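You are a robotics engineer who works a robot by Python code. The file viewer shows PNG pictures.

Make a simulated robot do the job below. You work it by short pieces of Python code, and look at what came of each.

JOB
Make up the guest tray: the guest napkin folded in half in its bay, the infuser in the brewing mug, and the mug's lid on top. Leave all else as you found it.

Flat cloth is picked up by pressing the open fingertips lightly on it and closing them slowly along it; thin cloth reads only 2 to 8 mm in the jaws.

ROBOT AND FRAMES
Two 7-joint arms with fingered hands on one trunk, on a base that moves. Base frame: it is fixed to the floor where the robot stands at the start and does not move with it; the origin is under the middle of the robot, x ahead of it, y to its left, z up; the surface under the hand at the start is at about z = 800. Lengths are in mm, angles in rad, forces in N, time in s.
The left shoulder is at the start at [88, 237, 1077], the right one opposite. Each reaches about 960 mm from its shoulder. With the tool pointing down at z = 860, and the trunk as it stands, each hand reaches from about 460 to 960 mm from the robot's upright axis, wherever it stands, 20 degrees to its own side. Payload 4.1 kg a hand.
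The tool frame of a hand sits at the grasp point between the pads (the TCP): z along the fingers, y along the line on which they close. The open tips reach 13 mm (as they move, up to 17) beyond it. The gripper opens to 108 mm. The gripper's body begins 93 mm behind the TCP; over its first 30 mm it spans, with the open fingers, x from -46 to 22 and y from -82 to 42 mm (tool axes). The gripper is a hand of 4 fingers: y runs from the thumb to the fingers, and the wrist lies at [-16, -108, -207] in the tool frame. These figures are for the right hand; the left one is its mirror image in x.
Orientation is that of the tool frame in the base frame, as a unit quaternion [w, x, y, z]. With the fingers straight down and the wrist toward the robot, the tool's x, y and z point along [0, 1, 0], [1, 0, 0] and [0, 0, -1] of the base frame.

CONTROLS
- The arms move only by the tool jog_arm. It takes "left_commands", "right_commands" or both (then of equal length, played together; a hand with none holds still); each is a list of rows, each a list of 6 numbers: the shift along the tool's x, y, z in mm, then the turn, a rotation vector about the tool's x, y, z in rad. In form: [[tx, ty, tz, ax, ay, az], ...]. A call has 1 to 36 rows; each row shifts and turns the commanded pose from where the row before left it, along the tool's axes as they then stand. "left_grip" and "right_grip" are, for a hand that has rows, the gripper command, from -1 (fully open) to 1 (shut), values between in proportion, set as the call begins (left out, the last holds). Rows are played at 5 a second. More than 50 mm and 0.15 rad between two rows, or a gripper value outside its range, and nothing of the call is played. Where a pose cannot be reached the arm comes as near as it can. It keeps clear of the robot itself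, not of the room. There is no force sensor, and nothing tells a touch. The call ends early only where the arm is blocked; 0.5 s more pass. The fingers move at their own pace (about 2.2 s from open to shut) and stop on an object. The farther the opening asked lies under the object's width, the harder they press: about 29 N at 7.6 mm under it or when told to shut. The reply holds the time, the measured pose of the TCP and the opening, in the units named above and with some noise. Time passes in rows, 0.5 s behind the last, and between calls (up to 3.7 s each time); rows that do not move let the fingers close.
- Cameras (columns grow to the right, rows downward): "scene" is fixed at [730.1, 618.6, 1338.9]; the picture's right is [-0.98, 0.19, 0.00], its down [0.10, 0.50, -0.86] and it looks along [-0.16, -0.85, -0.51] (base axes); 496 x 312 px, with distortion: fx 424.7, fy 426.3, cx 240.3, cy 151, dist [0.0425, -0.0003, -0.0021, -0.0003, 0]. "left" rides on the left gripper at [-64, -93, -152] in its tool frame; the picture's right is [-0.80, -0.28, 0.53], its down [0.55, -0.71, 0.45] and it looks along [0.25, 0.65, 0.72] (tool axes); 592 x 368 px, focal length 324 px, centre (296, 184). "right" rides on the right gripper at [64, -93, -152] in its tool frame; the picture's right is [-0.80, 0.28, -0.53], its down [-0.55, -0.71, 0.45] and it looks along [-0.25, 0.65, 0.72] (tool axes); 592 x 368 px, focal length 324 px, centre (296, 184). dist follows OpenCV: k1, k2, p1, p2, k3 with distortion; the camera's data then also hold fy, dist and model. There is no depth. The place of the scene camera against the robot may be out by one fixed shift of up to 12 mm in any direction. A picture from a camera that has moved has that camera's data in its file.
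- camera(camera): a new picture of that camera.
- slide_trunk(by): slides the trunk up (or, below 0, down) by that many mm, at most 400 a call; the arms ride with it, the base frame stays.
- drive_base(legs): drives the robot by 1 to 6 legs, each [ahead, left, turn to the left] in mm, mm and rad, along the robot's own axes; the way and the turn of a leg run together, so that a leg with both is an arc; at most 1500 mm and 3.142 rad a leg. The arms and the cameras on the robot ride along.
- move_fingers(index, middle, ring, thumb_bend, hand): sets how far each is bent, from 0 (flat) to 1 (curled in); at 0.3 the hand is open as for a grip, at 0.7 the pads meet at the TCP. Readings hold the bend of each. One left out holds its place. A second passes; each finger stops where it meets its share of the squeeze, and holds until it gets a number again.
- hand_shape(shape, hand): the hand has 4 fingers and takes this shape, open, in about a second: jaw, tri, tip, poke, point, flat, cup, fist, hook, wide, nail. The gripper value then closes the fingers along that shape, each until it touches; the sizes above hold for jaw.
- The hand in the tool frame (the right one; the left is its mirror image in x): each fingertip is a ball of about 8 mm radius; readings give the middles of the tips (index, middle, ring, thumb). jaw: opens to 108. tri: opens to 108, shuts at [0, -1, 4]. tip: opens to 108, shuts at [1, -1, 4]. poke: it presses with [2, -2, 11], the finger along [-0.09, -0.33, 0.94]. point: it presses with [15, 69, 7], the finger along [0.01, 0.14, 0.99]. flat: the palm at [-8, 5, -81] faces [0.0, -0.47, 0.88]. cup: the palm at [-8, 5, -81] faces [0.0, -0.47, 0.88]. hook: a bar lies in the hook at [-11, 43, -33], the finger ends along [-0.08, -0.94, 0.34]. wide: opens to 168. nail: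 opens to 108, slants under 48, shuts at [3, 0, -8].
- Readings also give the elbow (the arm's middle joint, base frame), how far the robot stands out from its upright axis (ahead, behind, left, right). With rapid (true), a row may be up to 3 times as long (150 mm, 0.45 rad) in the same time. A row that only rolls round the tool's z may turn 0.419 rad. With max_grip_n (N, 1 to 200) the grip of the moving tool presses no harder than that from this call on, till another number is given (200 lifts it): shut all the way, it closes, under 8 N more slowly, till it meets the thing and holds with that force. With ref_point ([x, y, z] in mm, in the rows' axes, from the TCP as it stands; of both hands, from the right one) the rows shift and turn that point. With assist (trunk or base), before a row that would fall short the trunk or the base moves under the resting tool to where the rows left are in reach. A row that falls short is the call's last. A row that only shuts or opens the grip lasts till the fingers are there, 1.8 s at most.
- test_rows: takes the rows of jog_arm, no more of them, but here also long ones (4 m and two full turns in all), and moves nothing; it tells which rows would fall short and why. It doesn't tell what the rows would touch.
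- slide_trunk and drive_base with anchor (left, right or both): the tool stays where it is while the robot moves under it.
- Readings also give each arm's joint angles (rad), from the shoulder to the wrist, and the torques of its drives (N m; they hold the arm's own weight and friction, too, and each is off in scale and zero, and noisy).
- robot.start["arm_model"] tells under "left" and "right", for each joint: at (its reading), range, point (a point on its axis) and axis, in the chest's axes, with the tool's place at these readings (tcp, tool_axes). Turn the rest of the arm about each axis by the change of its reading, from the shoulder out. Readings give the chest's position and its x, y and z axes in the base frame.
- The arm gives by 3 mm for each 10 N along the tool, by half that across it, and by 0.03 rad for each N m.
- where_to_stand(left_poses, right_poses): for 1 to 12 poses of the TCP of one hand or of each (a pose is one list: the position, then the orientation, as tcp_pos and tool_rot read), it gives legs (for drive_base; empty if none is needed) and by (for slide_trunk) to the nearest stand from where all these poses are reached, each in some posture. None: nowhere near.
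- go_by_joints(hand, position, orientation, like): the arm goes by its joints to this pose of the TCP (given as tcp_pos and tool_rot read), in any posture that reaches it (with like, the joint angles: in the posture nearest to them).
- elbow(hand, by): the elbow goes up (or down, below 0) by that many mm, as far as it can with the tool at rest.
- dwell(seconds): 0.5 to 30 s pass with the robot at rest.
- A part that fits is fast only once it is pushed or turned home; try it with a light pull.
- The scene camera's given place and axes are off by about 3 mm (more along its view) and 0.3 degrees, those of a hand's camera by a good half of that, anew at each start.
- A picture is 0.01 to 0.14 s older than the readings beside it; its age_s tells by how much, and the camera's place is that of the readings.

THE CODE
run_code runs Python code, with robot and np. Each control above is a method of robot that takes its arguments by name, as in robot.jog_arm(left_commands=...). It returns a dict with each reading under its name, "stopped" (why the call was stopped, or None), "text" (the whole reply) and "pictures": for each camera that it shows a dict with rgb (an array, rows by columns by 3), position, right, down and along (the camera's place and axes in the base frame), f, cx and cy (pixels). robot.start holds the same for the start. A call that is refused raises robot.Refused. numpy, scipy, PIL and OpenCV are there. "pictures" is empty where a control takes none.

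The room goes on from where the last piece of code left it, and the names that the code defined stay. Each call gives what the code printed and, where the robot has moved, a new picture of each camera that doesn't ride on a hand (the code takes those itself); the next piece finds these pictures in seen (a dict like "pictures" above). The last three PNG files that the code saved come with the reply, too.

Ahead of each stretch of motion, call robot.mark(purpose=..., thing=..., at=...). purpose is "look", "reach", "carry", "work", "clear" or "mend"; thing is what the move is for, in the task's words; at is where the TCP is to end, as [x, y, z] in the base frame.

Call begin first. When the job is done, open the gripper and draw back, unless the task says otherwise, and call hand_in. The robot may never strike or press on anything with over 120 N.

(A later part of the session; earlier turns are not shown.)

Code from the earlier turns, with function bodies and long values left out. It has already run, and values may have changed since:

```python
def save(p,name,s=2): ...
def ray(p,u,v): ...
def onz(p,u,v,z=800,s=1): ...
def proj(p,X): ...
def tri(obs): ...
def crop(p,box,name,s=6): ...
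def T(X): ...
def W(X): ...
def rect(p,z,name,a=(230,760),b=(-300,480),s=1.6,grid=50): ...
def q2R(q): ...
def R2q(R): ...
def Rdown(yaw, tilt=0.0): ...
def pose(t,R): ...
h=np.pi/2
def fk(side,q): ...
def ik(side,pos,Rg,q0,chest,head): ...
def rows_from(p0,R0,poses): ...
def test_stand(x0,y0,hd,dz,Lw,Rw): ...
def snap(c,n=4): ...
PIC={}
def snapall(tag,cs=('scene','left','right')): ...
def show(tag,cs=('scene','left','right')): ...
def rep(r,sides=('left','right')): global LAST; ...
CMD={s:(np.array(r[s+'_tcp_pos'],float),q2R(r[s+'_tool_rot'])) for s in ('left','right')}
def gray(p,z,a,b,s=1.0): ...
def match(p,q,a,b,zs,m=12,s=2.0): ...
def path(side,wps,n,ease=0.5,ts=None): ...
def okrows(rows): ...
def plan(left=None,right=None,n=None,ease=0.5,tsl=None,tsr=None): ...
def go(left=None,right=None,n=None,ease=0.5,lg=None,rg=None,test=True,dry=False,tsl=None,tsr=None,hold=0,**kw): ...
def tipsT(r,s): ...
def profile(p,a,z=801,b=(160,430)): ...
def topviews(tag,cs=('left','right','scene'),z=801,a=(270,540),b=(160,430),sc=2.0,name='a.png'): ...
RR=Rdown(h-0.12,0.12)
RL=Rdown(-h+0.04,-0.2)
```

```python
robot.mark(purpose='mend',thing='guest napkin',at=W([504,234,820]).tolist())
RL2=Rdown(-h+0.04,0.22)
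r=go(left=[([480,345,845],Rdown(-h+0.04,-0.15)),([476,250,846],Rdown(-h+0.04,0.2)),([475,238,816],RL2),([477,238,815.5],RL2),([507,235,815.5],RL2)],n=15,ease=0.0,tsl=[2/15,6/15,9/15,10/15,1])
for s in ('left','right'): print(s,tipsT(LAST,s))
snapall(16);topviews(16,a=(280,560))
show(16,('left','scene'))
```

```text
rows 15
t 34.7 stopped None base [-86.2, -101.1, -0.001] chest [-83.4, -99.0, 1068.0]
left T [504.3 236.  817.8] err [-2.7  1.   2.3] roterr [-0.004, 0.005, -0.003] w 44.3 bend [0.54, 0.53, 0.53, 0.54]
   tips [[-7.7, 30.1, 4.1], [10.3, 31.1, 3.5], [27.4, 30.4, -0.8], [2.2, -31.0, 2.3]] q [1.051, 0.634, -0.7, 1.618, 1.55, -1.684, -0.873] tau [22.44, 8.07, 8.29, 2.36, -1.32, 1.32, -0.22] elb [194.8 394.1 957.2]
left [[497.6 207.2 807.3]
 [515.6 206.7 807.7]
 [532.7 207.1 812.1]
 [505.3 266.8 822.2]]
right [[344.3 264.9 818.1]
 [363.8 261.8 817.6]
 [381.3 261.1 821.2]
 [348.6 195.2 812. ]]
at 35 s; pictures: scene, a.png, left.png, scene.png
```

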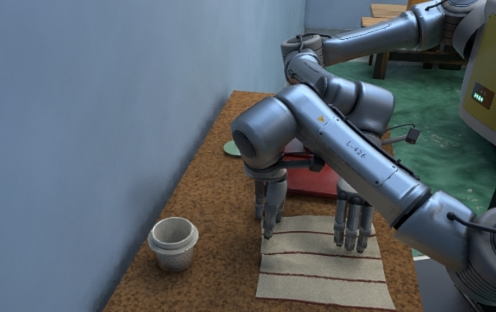

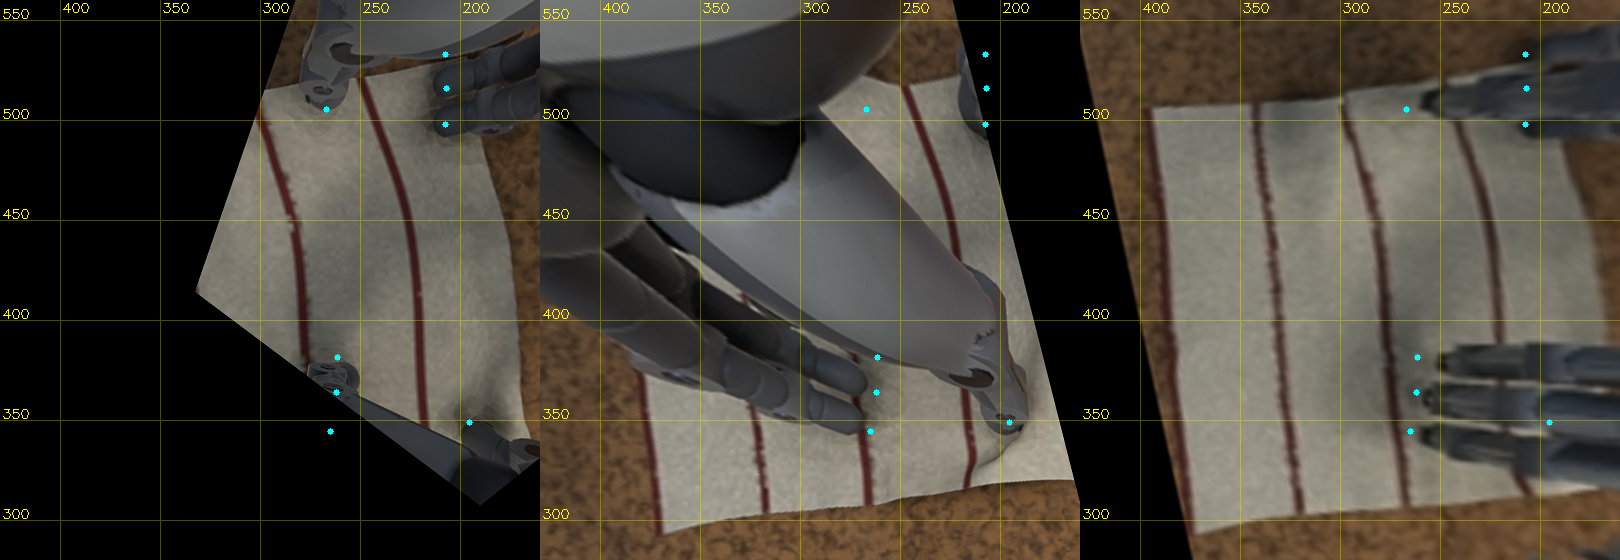

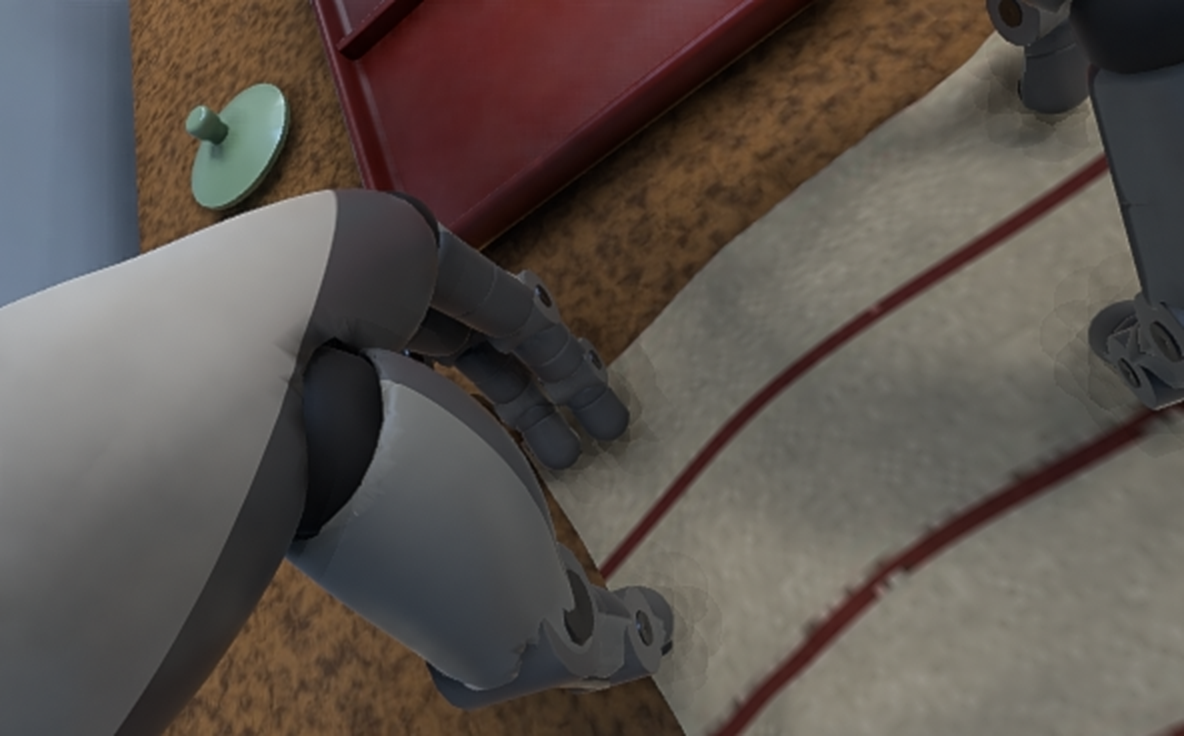

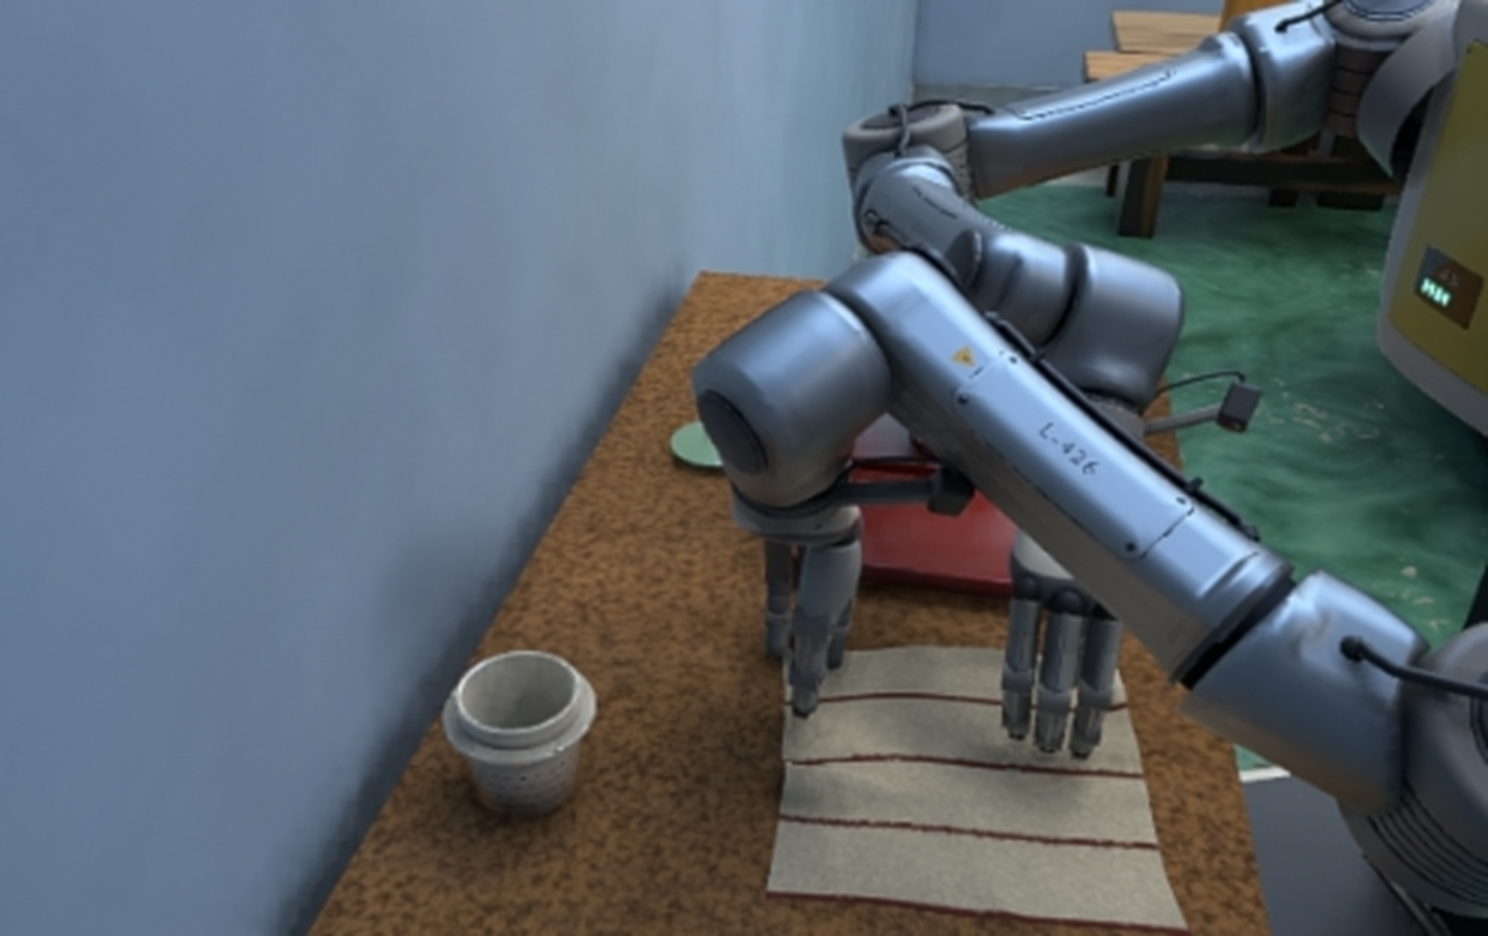

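```python
robot.mark(purpose='reach',thing='guest napkin',at=W([478,287,826]).tolist())
RL=Rdown(-h+0.17,0.0);RR=Rdown(h+0.06,0.0);RRo=CMD['right'][1]
r=go(left=[([506,228,815.8],RL2),([505,229,834],RL2)],right=[([349,227,813.4],RRo),([349,229,832],RRo)],n=4,ease=0.0,tsl=[.5,1],tsr=[.5,1])
r=go(left=[([485,272,836],Rdown(-h+0.14,0.05)),([478,286,826],RL)],right=[([342,260,834],Rdown(h+0.02,0.03)),([339,271,826],RR)],n=6,ease=0.3,lg=0.57,rg=0.57)
for s in ('left','right'): print(s,tipsT(LAST,s))
snapall(17);topviews(17,a=(280,560),b=(140,410))
for key in [(17,'left'),(17,'right'),(17,'scene')]:
    for a in (315,339,400,450,478,500): print(key,a,profile(PIC[key],a,b=(140,430)))
show(17,('left','right'))
```

```text
rows 4
t 36.1 stopped None base [-86.1, -101.2, -0.001] chest [-80.6, -98.1, 1067.5]
left T [504.7 230.8 835.5] err [-0.3  1.8  1.5] roterr [0.001, 0.002, 0.002] w 44.4 bend [0.52, 0.53, 0.53, 0.54]
   tips [[-9.8, 32.2, 4.3], [10.3, 31.1, 3.5], [27.4, 30.4, -0.8], [2.2, -31.0, 2.3]] q [1.07, 0.639, -0.689, 1.644, 1.559, -1.696, -0.838] tau [24.91, 8.97, 9.62, 2.37, -0.54, 0.12, -0.02] elb [201.9 391.7 962. ]
right T [350.9 229.5 832.2] err [1.9 0.5 0.2] roterr [0.001, 0.001, -0.001] w 53.9 bend [0.51, 0.5, 0.51, 0.5]
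   tips [[9.2, 34.2, 4.0], [-10.5, 33.4, 4.1], [-27.9, 35.2, 0.4], [-3.3, -34.7, 2.0]] q [1.304, 0.429, -1.114, 1.773, -2.131, 1.047, -2.581] tau [24.15, 4.86, 11.97, 1.34, 0.53, -0.89, -0.06] elb [ 495.4 -203.4 1007.9]
rows 6
t 37.8 stopped None base [-86.1, -101.1, -0.001] chest [-79.9, -97.6, 1067.2]
left T [476.5 286.9 826.3] err [-1.5  0.9  0.3] roterr [-0.002, -0.007, 0.004] w 24.7 bend [0.62, 0.62, 0.61, 0.61]
   tips [[-8.2, 19.4, 3.7], [8.0, 19.5, 4.0], [27.8, 20.2, -0.5], [1.6, -19.7, 3.5]] q [0.916, 0.757, -0.52, 1.637, 1.696, -1.623, -0.895] tau [24.25, 10.7, 9.09, 2.69, -0.11, 0.4, -0.04] elb [139.7 428.2 939.8]
right T [340.2 273.1 828.4] err [1.2 2.1 2.4] roterr [0.004, -0.001, 0.002] w 23.8 bend [0.62, 0.61, 0.61, 0.62]
   tips [[7.8, 18.7, 4.1], [-10.0, 18.2, 3.9], [-26.3, 20.1, 0.0], [-0.6, -20.2, 2.6]] q [1.375, 0.29, -1.141, 1.511, -1.916, 1.047, -2.908] tau [24.49, 5.33, 11.53, 1.42, 0.67, -0.83, 0.08] elb [ 477.1 -147.9 1015.2]
left [[471.8 266.4 822.6]
 [487.8 269.1 822.4]
 [507.4 271.8 827. ]
 [474.7 306.6 822.7]]
right [[331.3 291.3 824.4]
 [349.1 291.9 824.6]
 [365.2 294.8 828.5]
 [342.1 253.  825.7]]
(17, 'left') 315 [219.8, 222.2, 231.8, 245.2, 248.5, 260.2]
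(17, 'left') 339 [173.8, 185.2, 234.0, 249.5, 284.8, 293.2, 294.5, 296.2]
(17, 'left') 400 [164.5, 215.8, 220.8, 272.8, 278.2, 327.5, 332.8, 361.2]
(17, 'left') 450 [170.2, 219.0, 224.2, 275.8, 280.0, 331.0, 336.2, 351.5]
(17, 'left') 478 [177.0, 225.8, 230.8, 245.2, 264.0, 281.8, 288.2, 300.8, 308.2, 308.5, 310.8, 337.2, 342.0, 346.0]
(17, 'left') 500 [174.0, 187.5, 189.2, 197.5, 241.0, 245.0, 267.5, 315.0, 316.5, 341.0]
(17, 'right') 315 [199.0, 209.0, 213.5, 261.8, 267.0, 314.5, 318.8, 368.5]
(17, 'right') 339 [209.5, 211.2, 216.0, 265.0, 270.2, 363.8, 365.2, 401.8]
(17, 'right') 400 [237.0, 414.2]
(17, 'right') 450 [259.8, 274.0, 278.5, 364.2]
(17, 'right') 478 [272.5, 282.2, 287.5, 333.2, 338.2, 359.2]
(17, 'right') 500 [282.8, 284.0, 288.8, 289.5, 294.5, 361.5, 415.8]
(17, 'scene') 315 [148.5, 175.0, 180.5, 181.0, 181.2, 183.0, 203.0, 256.5, 317.2, 322.0, 372.5]
(17, 'scene') 339 [143.0, 255.0, 261.8, 269.5, 320.2, 325.8, 375.8]
(17, 'scene') 400 [143.2, 143.8, 165.5, 217.8, 221.8, 273.2, 278.2, 327.2, 332.0, 382.2]
(17, 'scene') 450 [150.0, 155.2, 162.5, 221.0, 225.8, 277.0, 280.2, 331.5, 335.5, 385.5]
(17, 'scene') 478 [153.2, 187.2, 298.5, 335.8, 340.2, 390.2]
(17, 'scene') 500 [180.0, 182.5, 232.8, 233.5, 240.0, 290.2, 294.2, 340.5, 343.2, 394.0]
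at 38 s; pictures: scene, a.png, left.png, right.png
```

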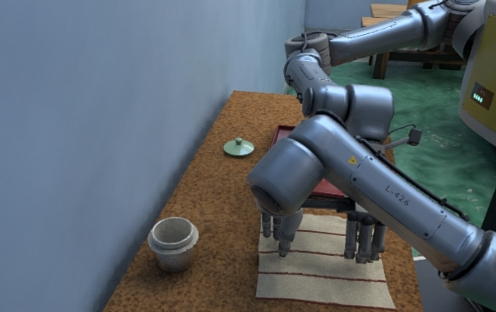

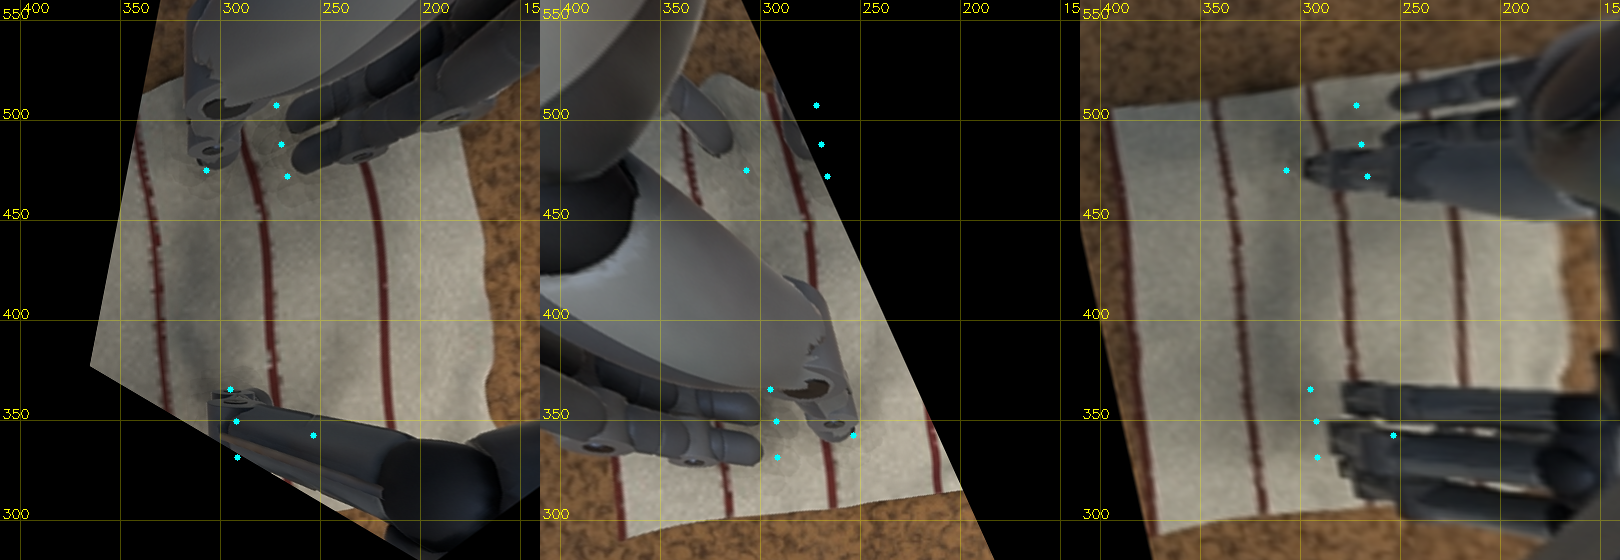

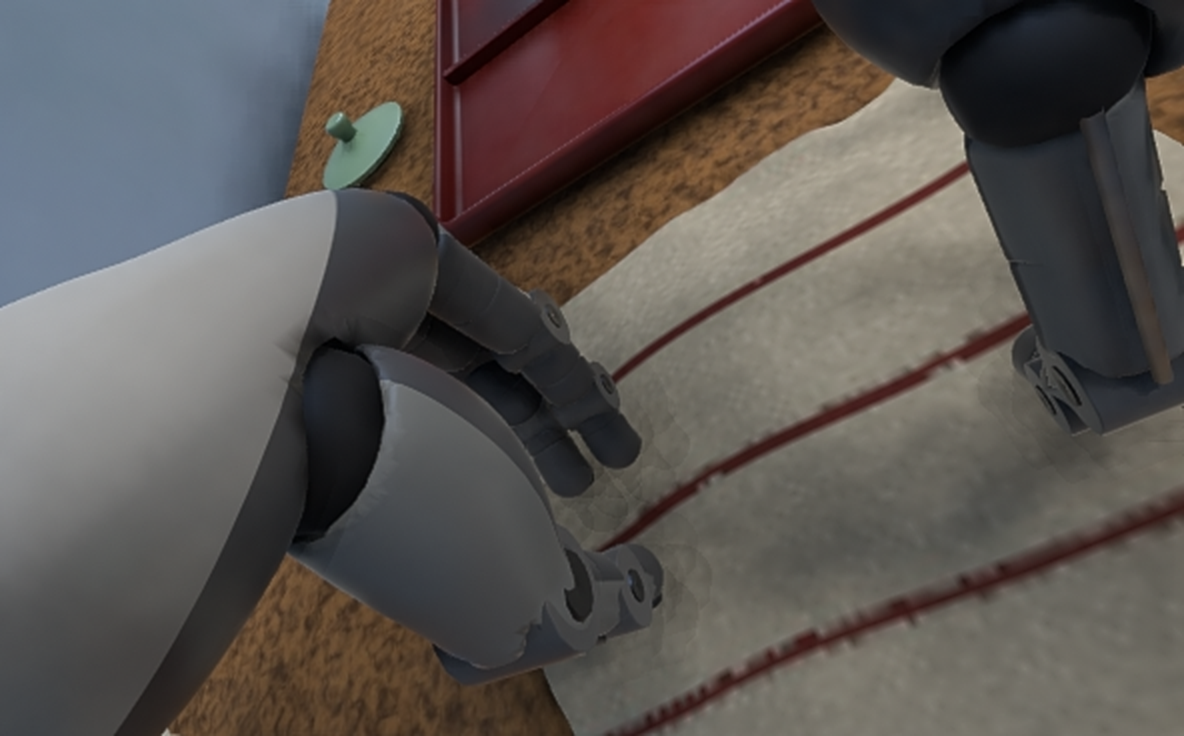

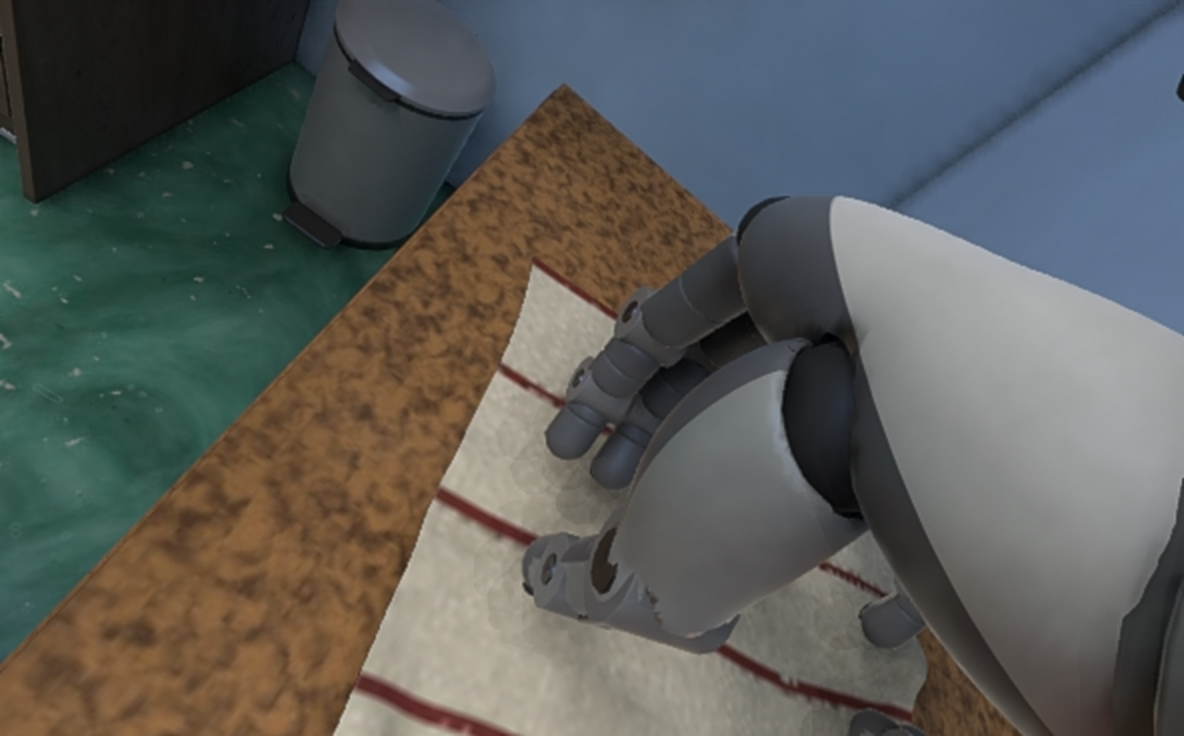

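```python
robot.mark(purpose='reach',thing='guest napkin',at=W([478,286,812]).tolist())
RL=Rdown(-h+0.17,0.01);RR=Rdown(h+0.06,0.0)
r=go(left=[([478,286,809],RL)],right=[([339,269.3,808.3],RR)],n=4,ease=0.8)
for s in ('left','right'): print(s,tipsT(LAST,s))
snapall(18,('left','right'))
for key in [(18,'left'),(18,'right')]:
    for a in (315,339,450,478): print(key,a,profile(PIC[key],a,b=(140,430)))
show(18,('left','right'))
```

```text
rows 4
t 39.1 stopped None base [-86.1, -101.1, -0.001] chest [-81.9, -98.5, 1067.4]
left T [477.5 285.8 813.2] err [-0.5 -0.2  4.2] roterr [-0.006, -0.001, 0.002] w 24.8 bend [0.62, 0.62, 0.61, 0.61]
   tips [[-8.2, 19.4, 3.7], [8.0, 19.5, 4.0], [27.8, 20.2, -0.5], [1.6, -19.7, 3.5]] q [0.902, 0.747, -0.532, 1.628, 1.677, -1.611, -0.911] tau [20.99, 11.07, 7.69, 2.22, -0.72, -0.39, -0.22] elb [139.3 425.9 934.4]
right T [340.2 269.1 812.2] err [ 1.2 -0.2  3.9] roterr [0.006, -0.001, 0.002] w 23.7 bend [0.62, 0.61, 0.61, 0.62]
   tips [[7.8, 18.7, 4.1], [-10.0, 18.2, 3.9], [-26.3, 20.1, 0.0], [-0.7, -18.7, 3.5]] q [1.354, 0.288, -1.161, 1.51, -1.934, 1.026, -2.908] tau [23.02, 3.48, 8.78, 1.05, 0.74, -0.32, 0.01] elb [ 476.2 -149.8 1010.3]
left [[472.7 265.3 809.4]
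 [488.7 268.  809.1]
 [508.3 270.6 813.7]
 [475.7 305.5 809.8]]
right [[331.3 287.3 808.2]
 [349.  287.9 808.4]
 [365.2 290.8 812.4]
 [342.1 250.5 808.6]]
(18, 'left') 315 [233.8, 255.8]
(18, 'left') 339 [239.0, 247.8, 278.2, 296.0]
(18, 'left') 450 [170.5, 219.8, 224.8, 276.5, 281.2, 332.0, 337.0, 351.2]
(18, 'left') 478 [177.2, 226.0, 229.2, 243.2, 272.5, 281.0, 289.0, 304.2, 312.8, 338.2, 342.8, 345.8]
(18, 'right') 315 [212.0, 260.2, 265.5, 312.5, 317.2, 366.5]
(18, 'right') 339 [204.8, 209.5, 214.2, 244.2, 245.8, 262.8, 268.5, 292.8, 299.2, 381.5]
(18, 'right') 450 [254.8, 271.8, 275.8, 341.2]
(18, 'right') 478 [267.5, 269.2, 276.5, 280.0, 285.5, 300.0, 304.5, 331.5, 336.5, 344.2, 380.5, 384.0, 385.0, 394.8, 397.8]
at 39 s; pictures: scene, left.png, right.png
```

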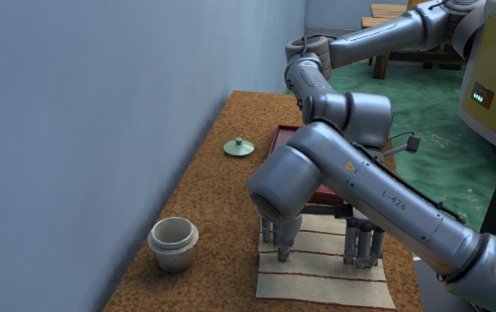

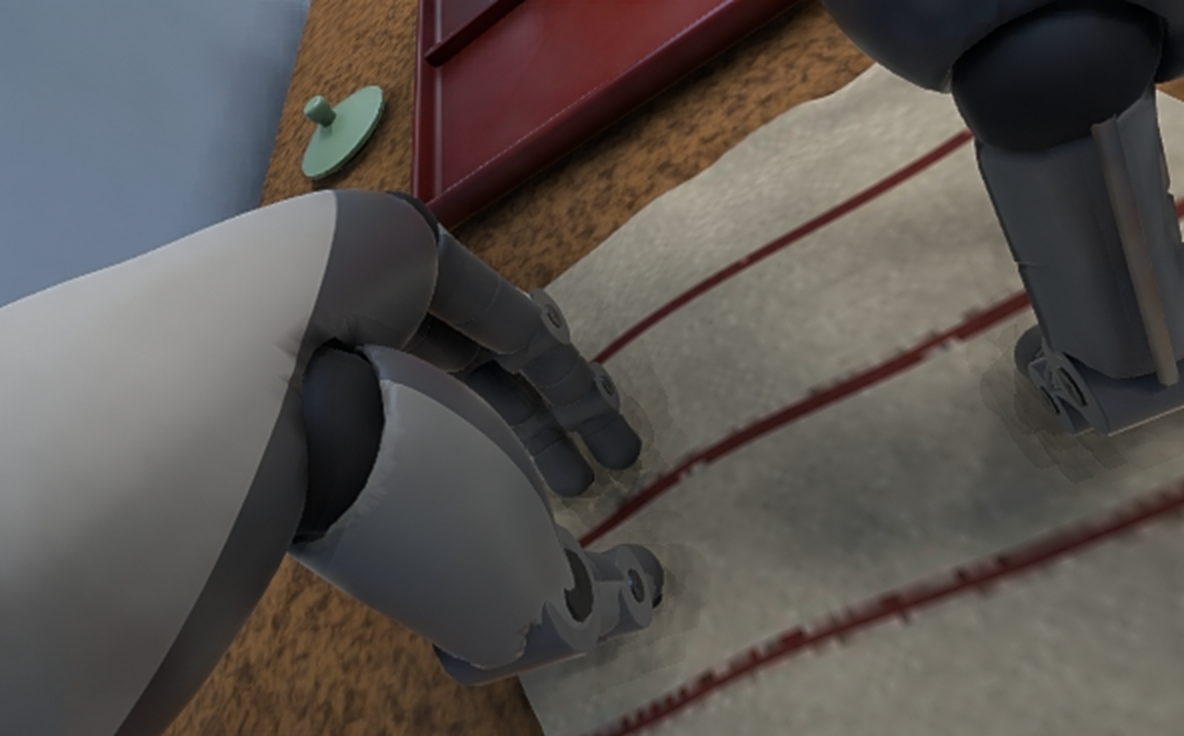

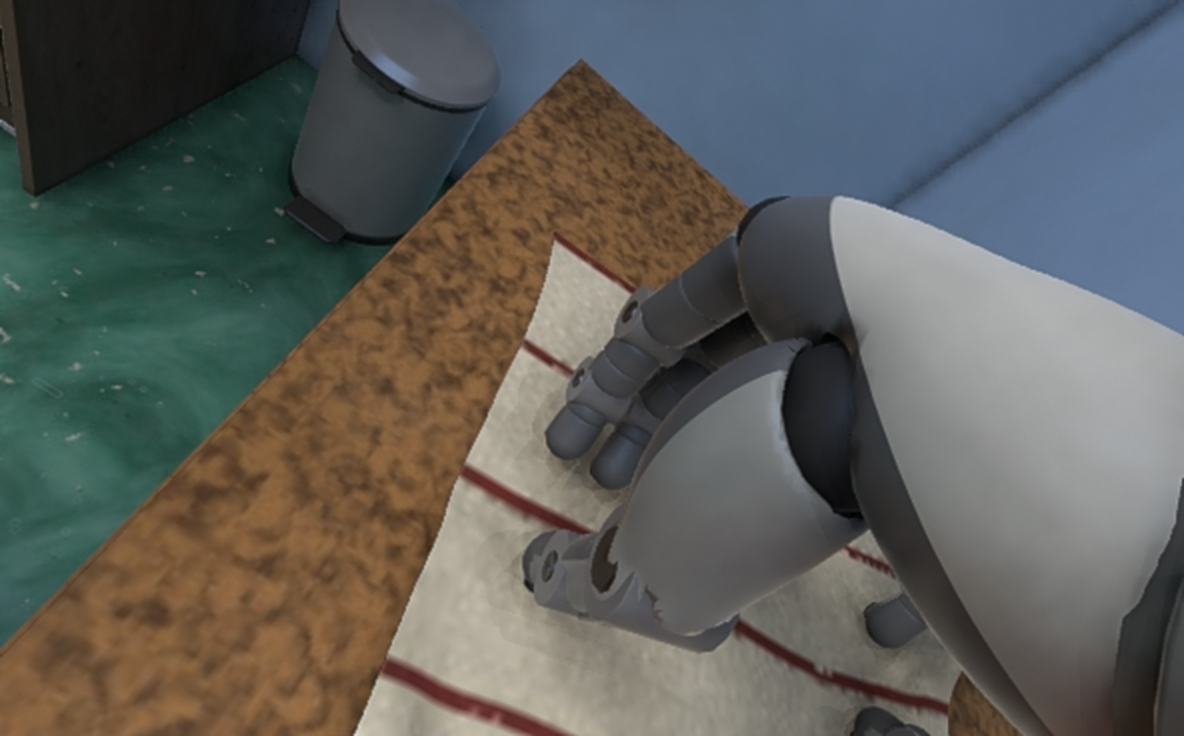

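```python
robot.mark(purpose='work',thing='guest napkin',at=W([478,286,812]).tolist())
RL=Rdown(-h+0.17,0.03);RR=Rdown(h+0.06,-0.012)
r=go(left=[([478,286,808.2],RL)],right=[([339,269.3,807.3],RR)],n=1,hold=4,ease=0,lg=1,rg=1,max_grip_n=7.5)
for s in ('left','right'): print(s,tipsT(LAST,s))
snapall(19);topviews(19,a=(280,560),b=(140,410))
for key in [(19,'left'),(19,'right'),(19,'scene')]:
    for a in (315,339,400,450,478): print(key,a,profile(PIC[key],a,b=(140,430)))
crop(PIC[19,'left'],(250,30,592,338),'b.png',4)
crop(PIC[19,'right'],(190,150,520,368),'c.png',4)
```

```text
rows 1
t 40.6 stopped None base [-86.2, -101.2, -0.001] chest [-84.1, -98.7, 1068.8]
left T [477.5 283.8 812.9] err [-0.5 -2.2  4.7] roterr [-0.007, -0.008, -0.001] w 6.5 bend [0.63, 0.71, 0.71, 0.69]
   tips [[-7.7, 18.3, 2.8], [9.5, 5.2, 4.1], [28.0, 0.9, 1.3], [-1.5, -9.5, 3.5]] q [0.906, 0.745, -0.543, 1.637, 1.66, -1.609, -0.906] tau [19.92, 12.59, 6.11, 0.8, -1.52, -0.46, -0.2] elb [141.9 425.7 931.9]
right T [340.4 268.5 814.8] err [ 1.4 -0.8  7.5] roterr [-0.003, -0.006, 0.002] w 0.0 bend [0.7, 0.71, 0.72, 0.7]
   tips [[9.7, 4.7, 4.6], [-10.4, 0.0, 4.6], [-27.0, -0.4, 0.1], [0.6, -15.1, 6.2]] q [1.363, 0.283, -1.162, 1.497, -1.92, 1.042, -2.916] tau [20.57, 2.5, 7.01, 0.11, -0.19, -1.05, -0.04] elb [ 476.  -147.2 1011.3]
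left [[473.1 264.5 809.6]
 [487.8 280.3 808.8]
 [505.3 287.6 811.9]
 [474.5 293.  809.6]]
right [[330.5 272.5 810.1]
 [350.8 269.1 810.2]
 [367.4 269.8 814.8]
 [340.8 253.3 808.8]]
(19, 'left') 315 [239.2, 247.2, 248.5, 252.2]
(19, 'left') 339 [240.2, 258.8, 261.0, 276.0, 285.2, 296.5]
(19, 'left') 400 [163.8, 215.2, 220.5, 272.2, 277.8, 326.2, 331.5, 359.5]
(19, 'left') 450 [170.8, 220.5, 225.5, 274.8, 279.0, 327.5, 332.2, 349.8]
(19, 'left') 478 [177.5, 238.0, 268.8, 270.8, 271.8, 278.8, 288.2, 297.2, 300.0, 331.5, 336.5, 344.2]
(19, 'right') 315 [209.5, 209.8, 215.5, 263.2, 268.8, 315.2, 319.8, 369.2]
(19, 'right') 339 [204.8, 214.0, 218.8, 251.0, 253.0, 322.2, 333.0, 372.0]
(19, 'right') 400 [232.2, 271.8, 277.0, 410.8]
(19, 'right') 450 [255.0, 274.2, 278.5, 328.5, 332.2, 337.0]
(19, 'right') 478 [267.8, 271.0, 298.5, 327.2, 332.8, 349.2, 351.0, 351.8, 396.8]
(19, 'scene') 315 [166.2, 238.8, 264.0, 268.8, 317.5, 322.2, 372.5]
(19, 'scene') 339 [163.8, 263.8, 320.2, 325.8, 375.8]
(19, 'scene') 400 [165.2, 218.2, 222.2, 273.2, 278.8, 326.0, 331.8, 381.8]
(19, 'scene') 450 [159.5, 162.0, 168.5, 168.8, 169.8, 222.5, 226.8, 276.8, 280.2, 325.2, 329.2, 383.2]
(19, 'scene') 478 [143.8, 168.2, 196.0, 299.5, 332.0, 335.5, 386.0]
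at 41 s; pictures: scene, a.png, b.png, c.png
```

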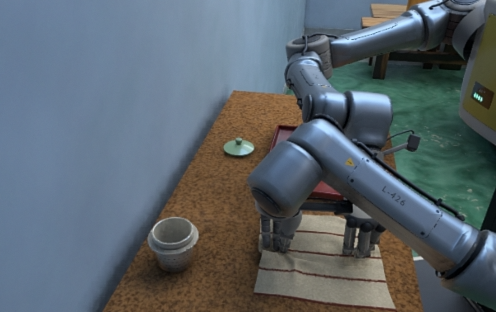

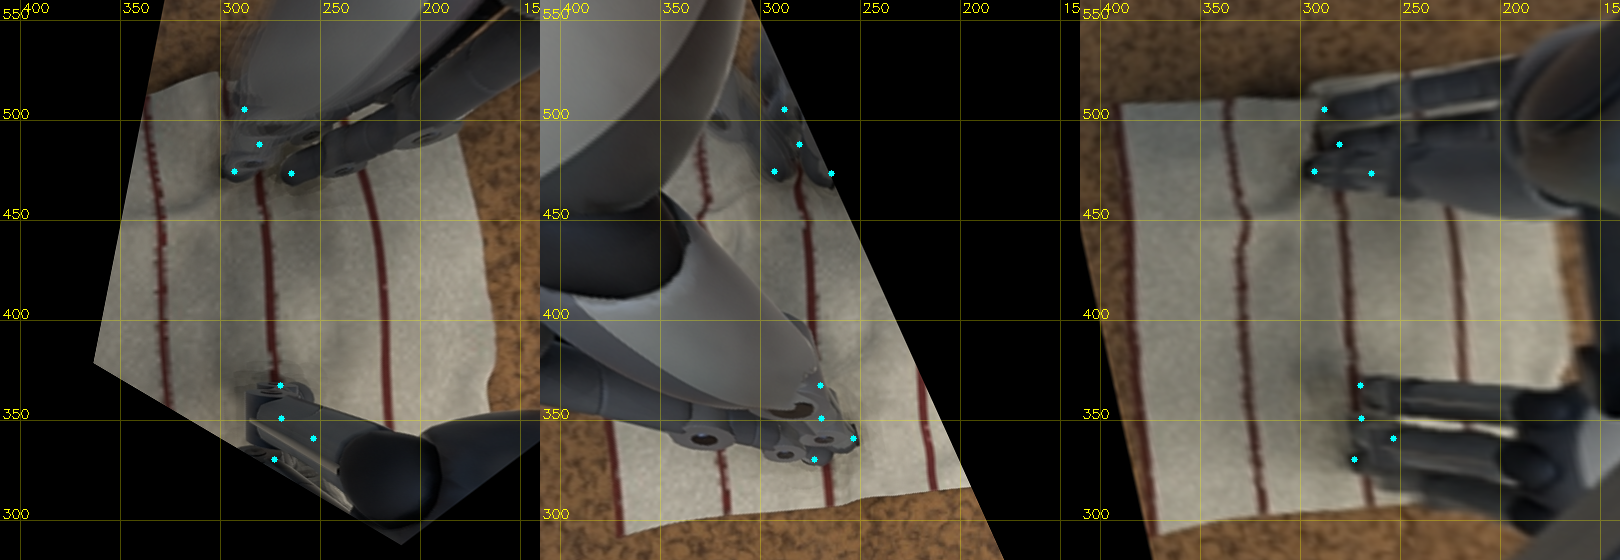

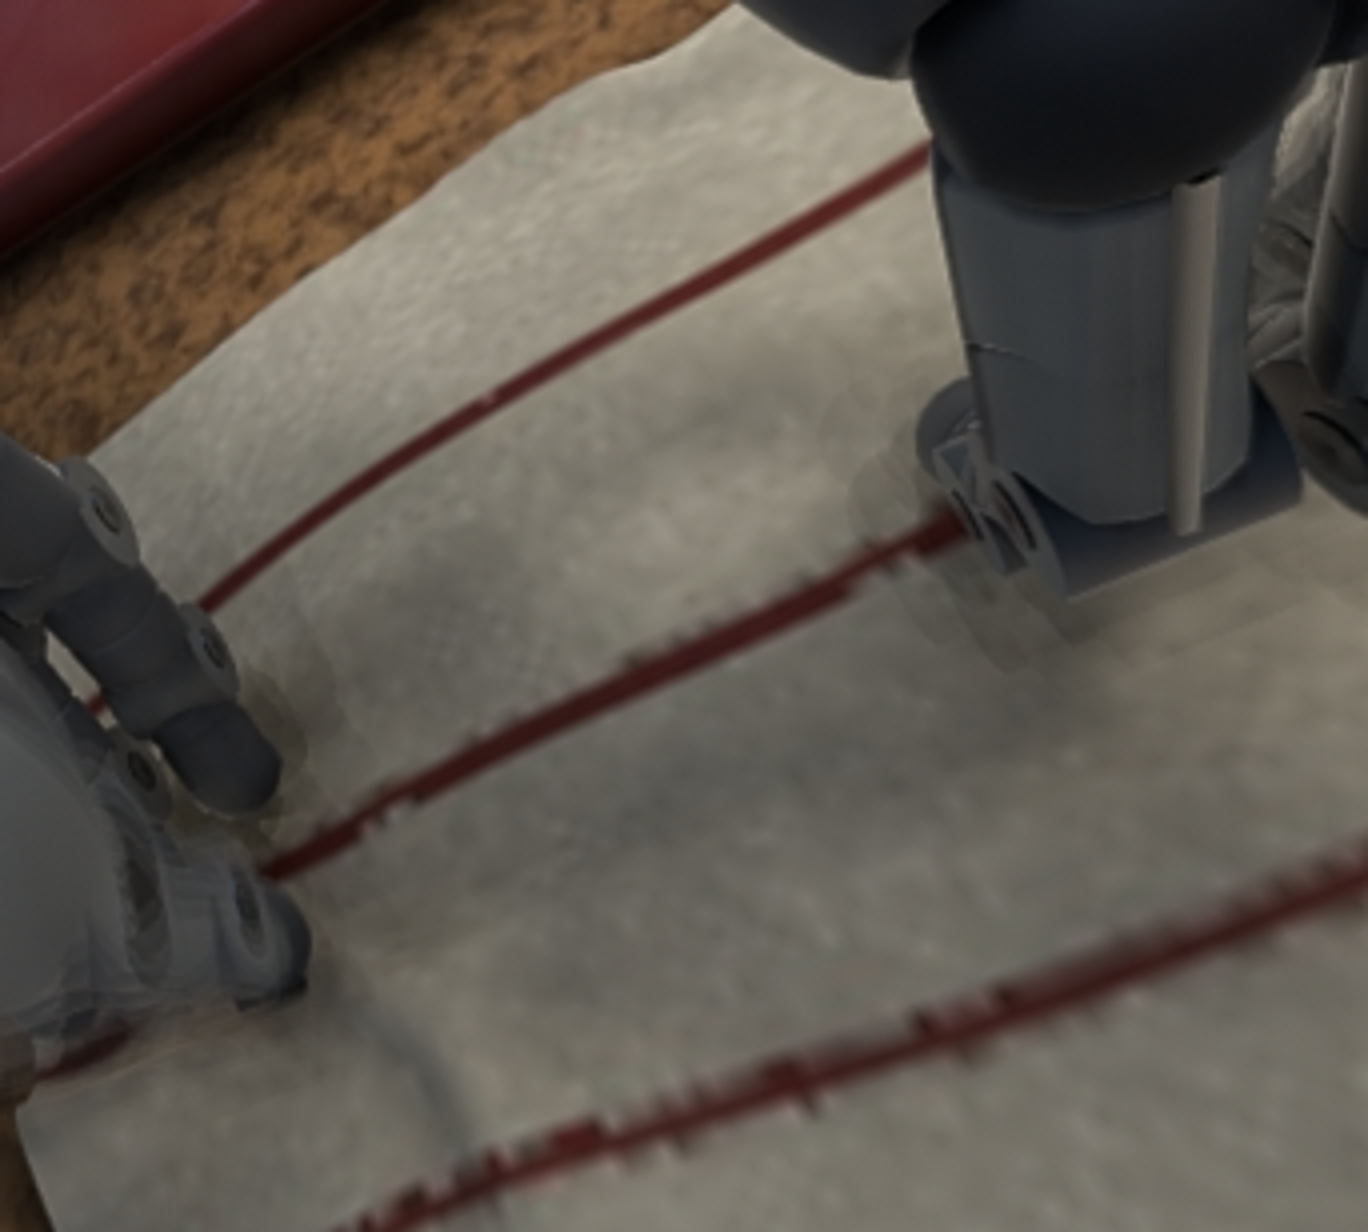

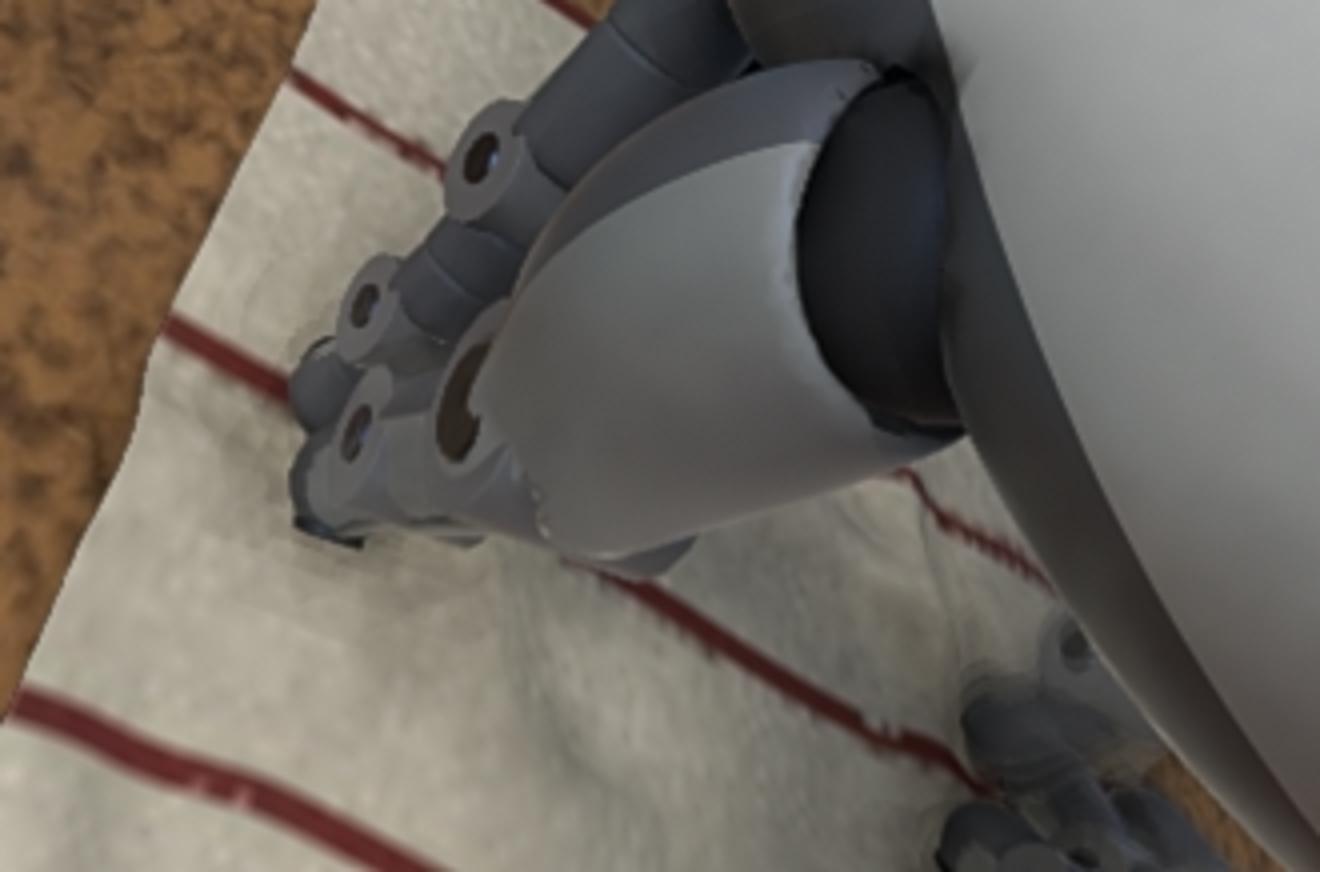

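```python
robot.mark(purpose='work',thing='guest napkin',at=W([478,286,830]).tolist())
r=go(left=[([478,286,809.5],RL),([478,286,810],RL),([478,286,829],RL)],right=[([339,269.3,809],RR),([339,269.3,809.5],RR),([339,269.3,828],RR)],n=6,ease=0,tsl=[1/6,.5,1],tsr=[1/6,.5,1],lg=1,rg=1,max_grip_n=200)
for s in ('left','right'): print(s,tipsT(LAST,s))
snapall(20);topviews(20,a=(280,560),b=(140,410))
crop(PIC[20,'left'],(250,30,592,338),'b.png',4)
crop(PIC[20,'right'],(190,150,520,368),'c.png',4)
```

```text
rows 6
t 43.3 stopped None base [-86.2, -101.1, -0.001] chest [-80.5, -97.1, 1068.8]
left T [477.8 288.8 829.1] err [-0.2  2.8  0.1] roterr [-0.003, -0.007, 0.001] w 0.0 bend [0.65, 0.74, 0.71, 0.7]
   tips [[-6.8, 15.9, 3.3], [10.0, -4.4, 0.4], [28.2, 3.5, 0.6], [-4.4, 7.0, -1.1]] q [0.929, 0.757, -0.532, 1.648, 1.677, -1.63, -0.883] tau [24.25, 10.64, 9.82, 2.65, -0.16, 0.24, -0.08] elb [145.6 429.4 941.7]
right T [340.4 269.7 829.3] err [1.4 0.4 1.3] roterr [-0.002, -0.003, 0.0] w 0.0 bend [0.68, 0.75, 0.72, 0.7]
   tips [[10.3, 6.0, 5.5], [-10.9, -9.4, -1.3], [-27.0, -0.4, 0.1], [1.9, -0.4, 3.7]] q [1.386, 0.291, -1.148, 1.51, -1.904, 1.054, -2.908] tau [25.04, 5.08, 12.09, 1.13, 0.71, -0.76, 0.08] elb [ 479.6 -145.6 1019.2]
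left [[473.9 272.  825.3]
 [486.9 294.8 828.9]
 [506.2 290.1 828.7]
 [474.7 281.1 830. ]]
right [[329.7 275.  823.7]
 [351.8 261.  830.8]
 [367.3 270.9 829.3]
 [338.5 269.1 825.6]]
at 44 s; pictures: scene, a.png, b.png, c.png
```

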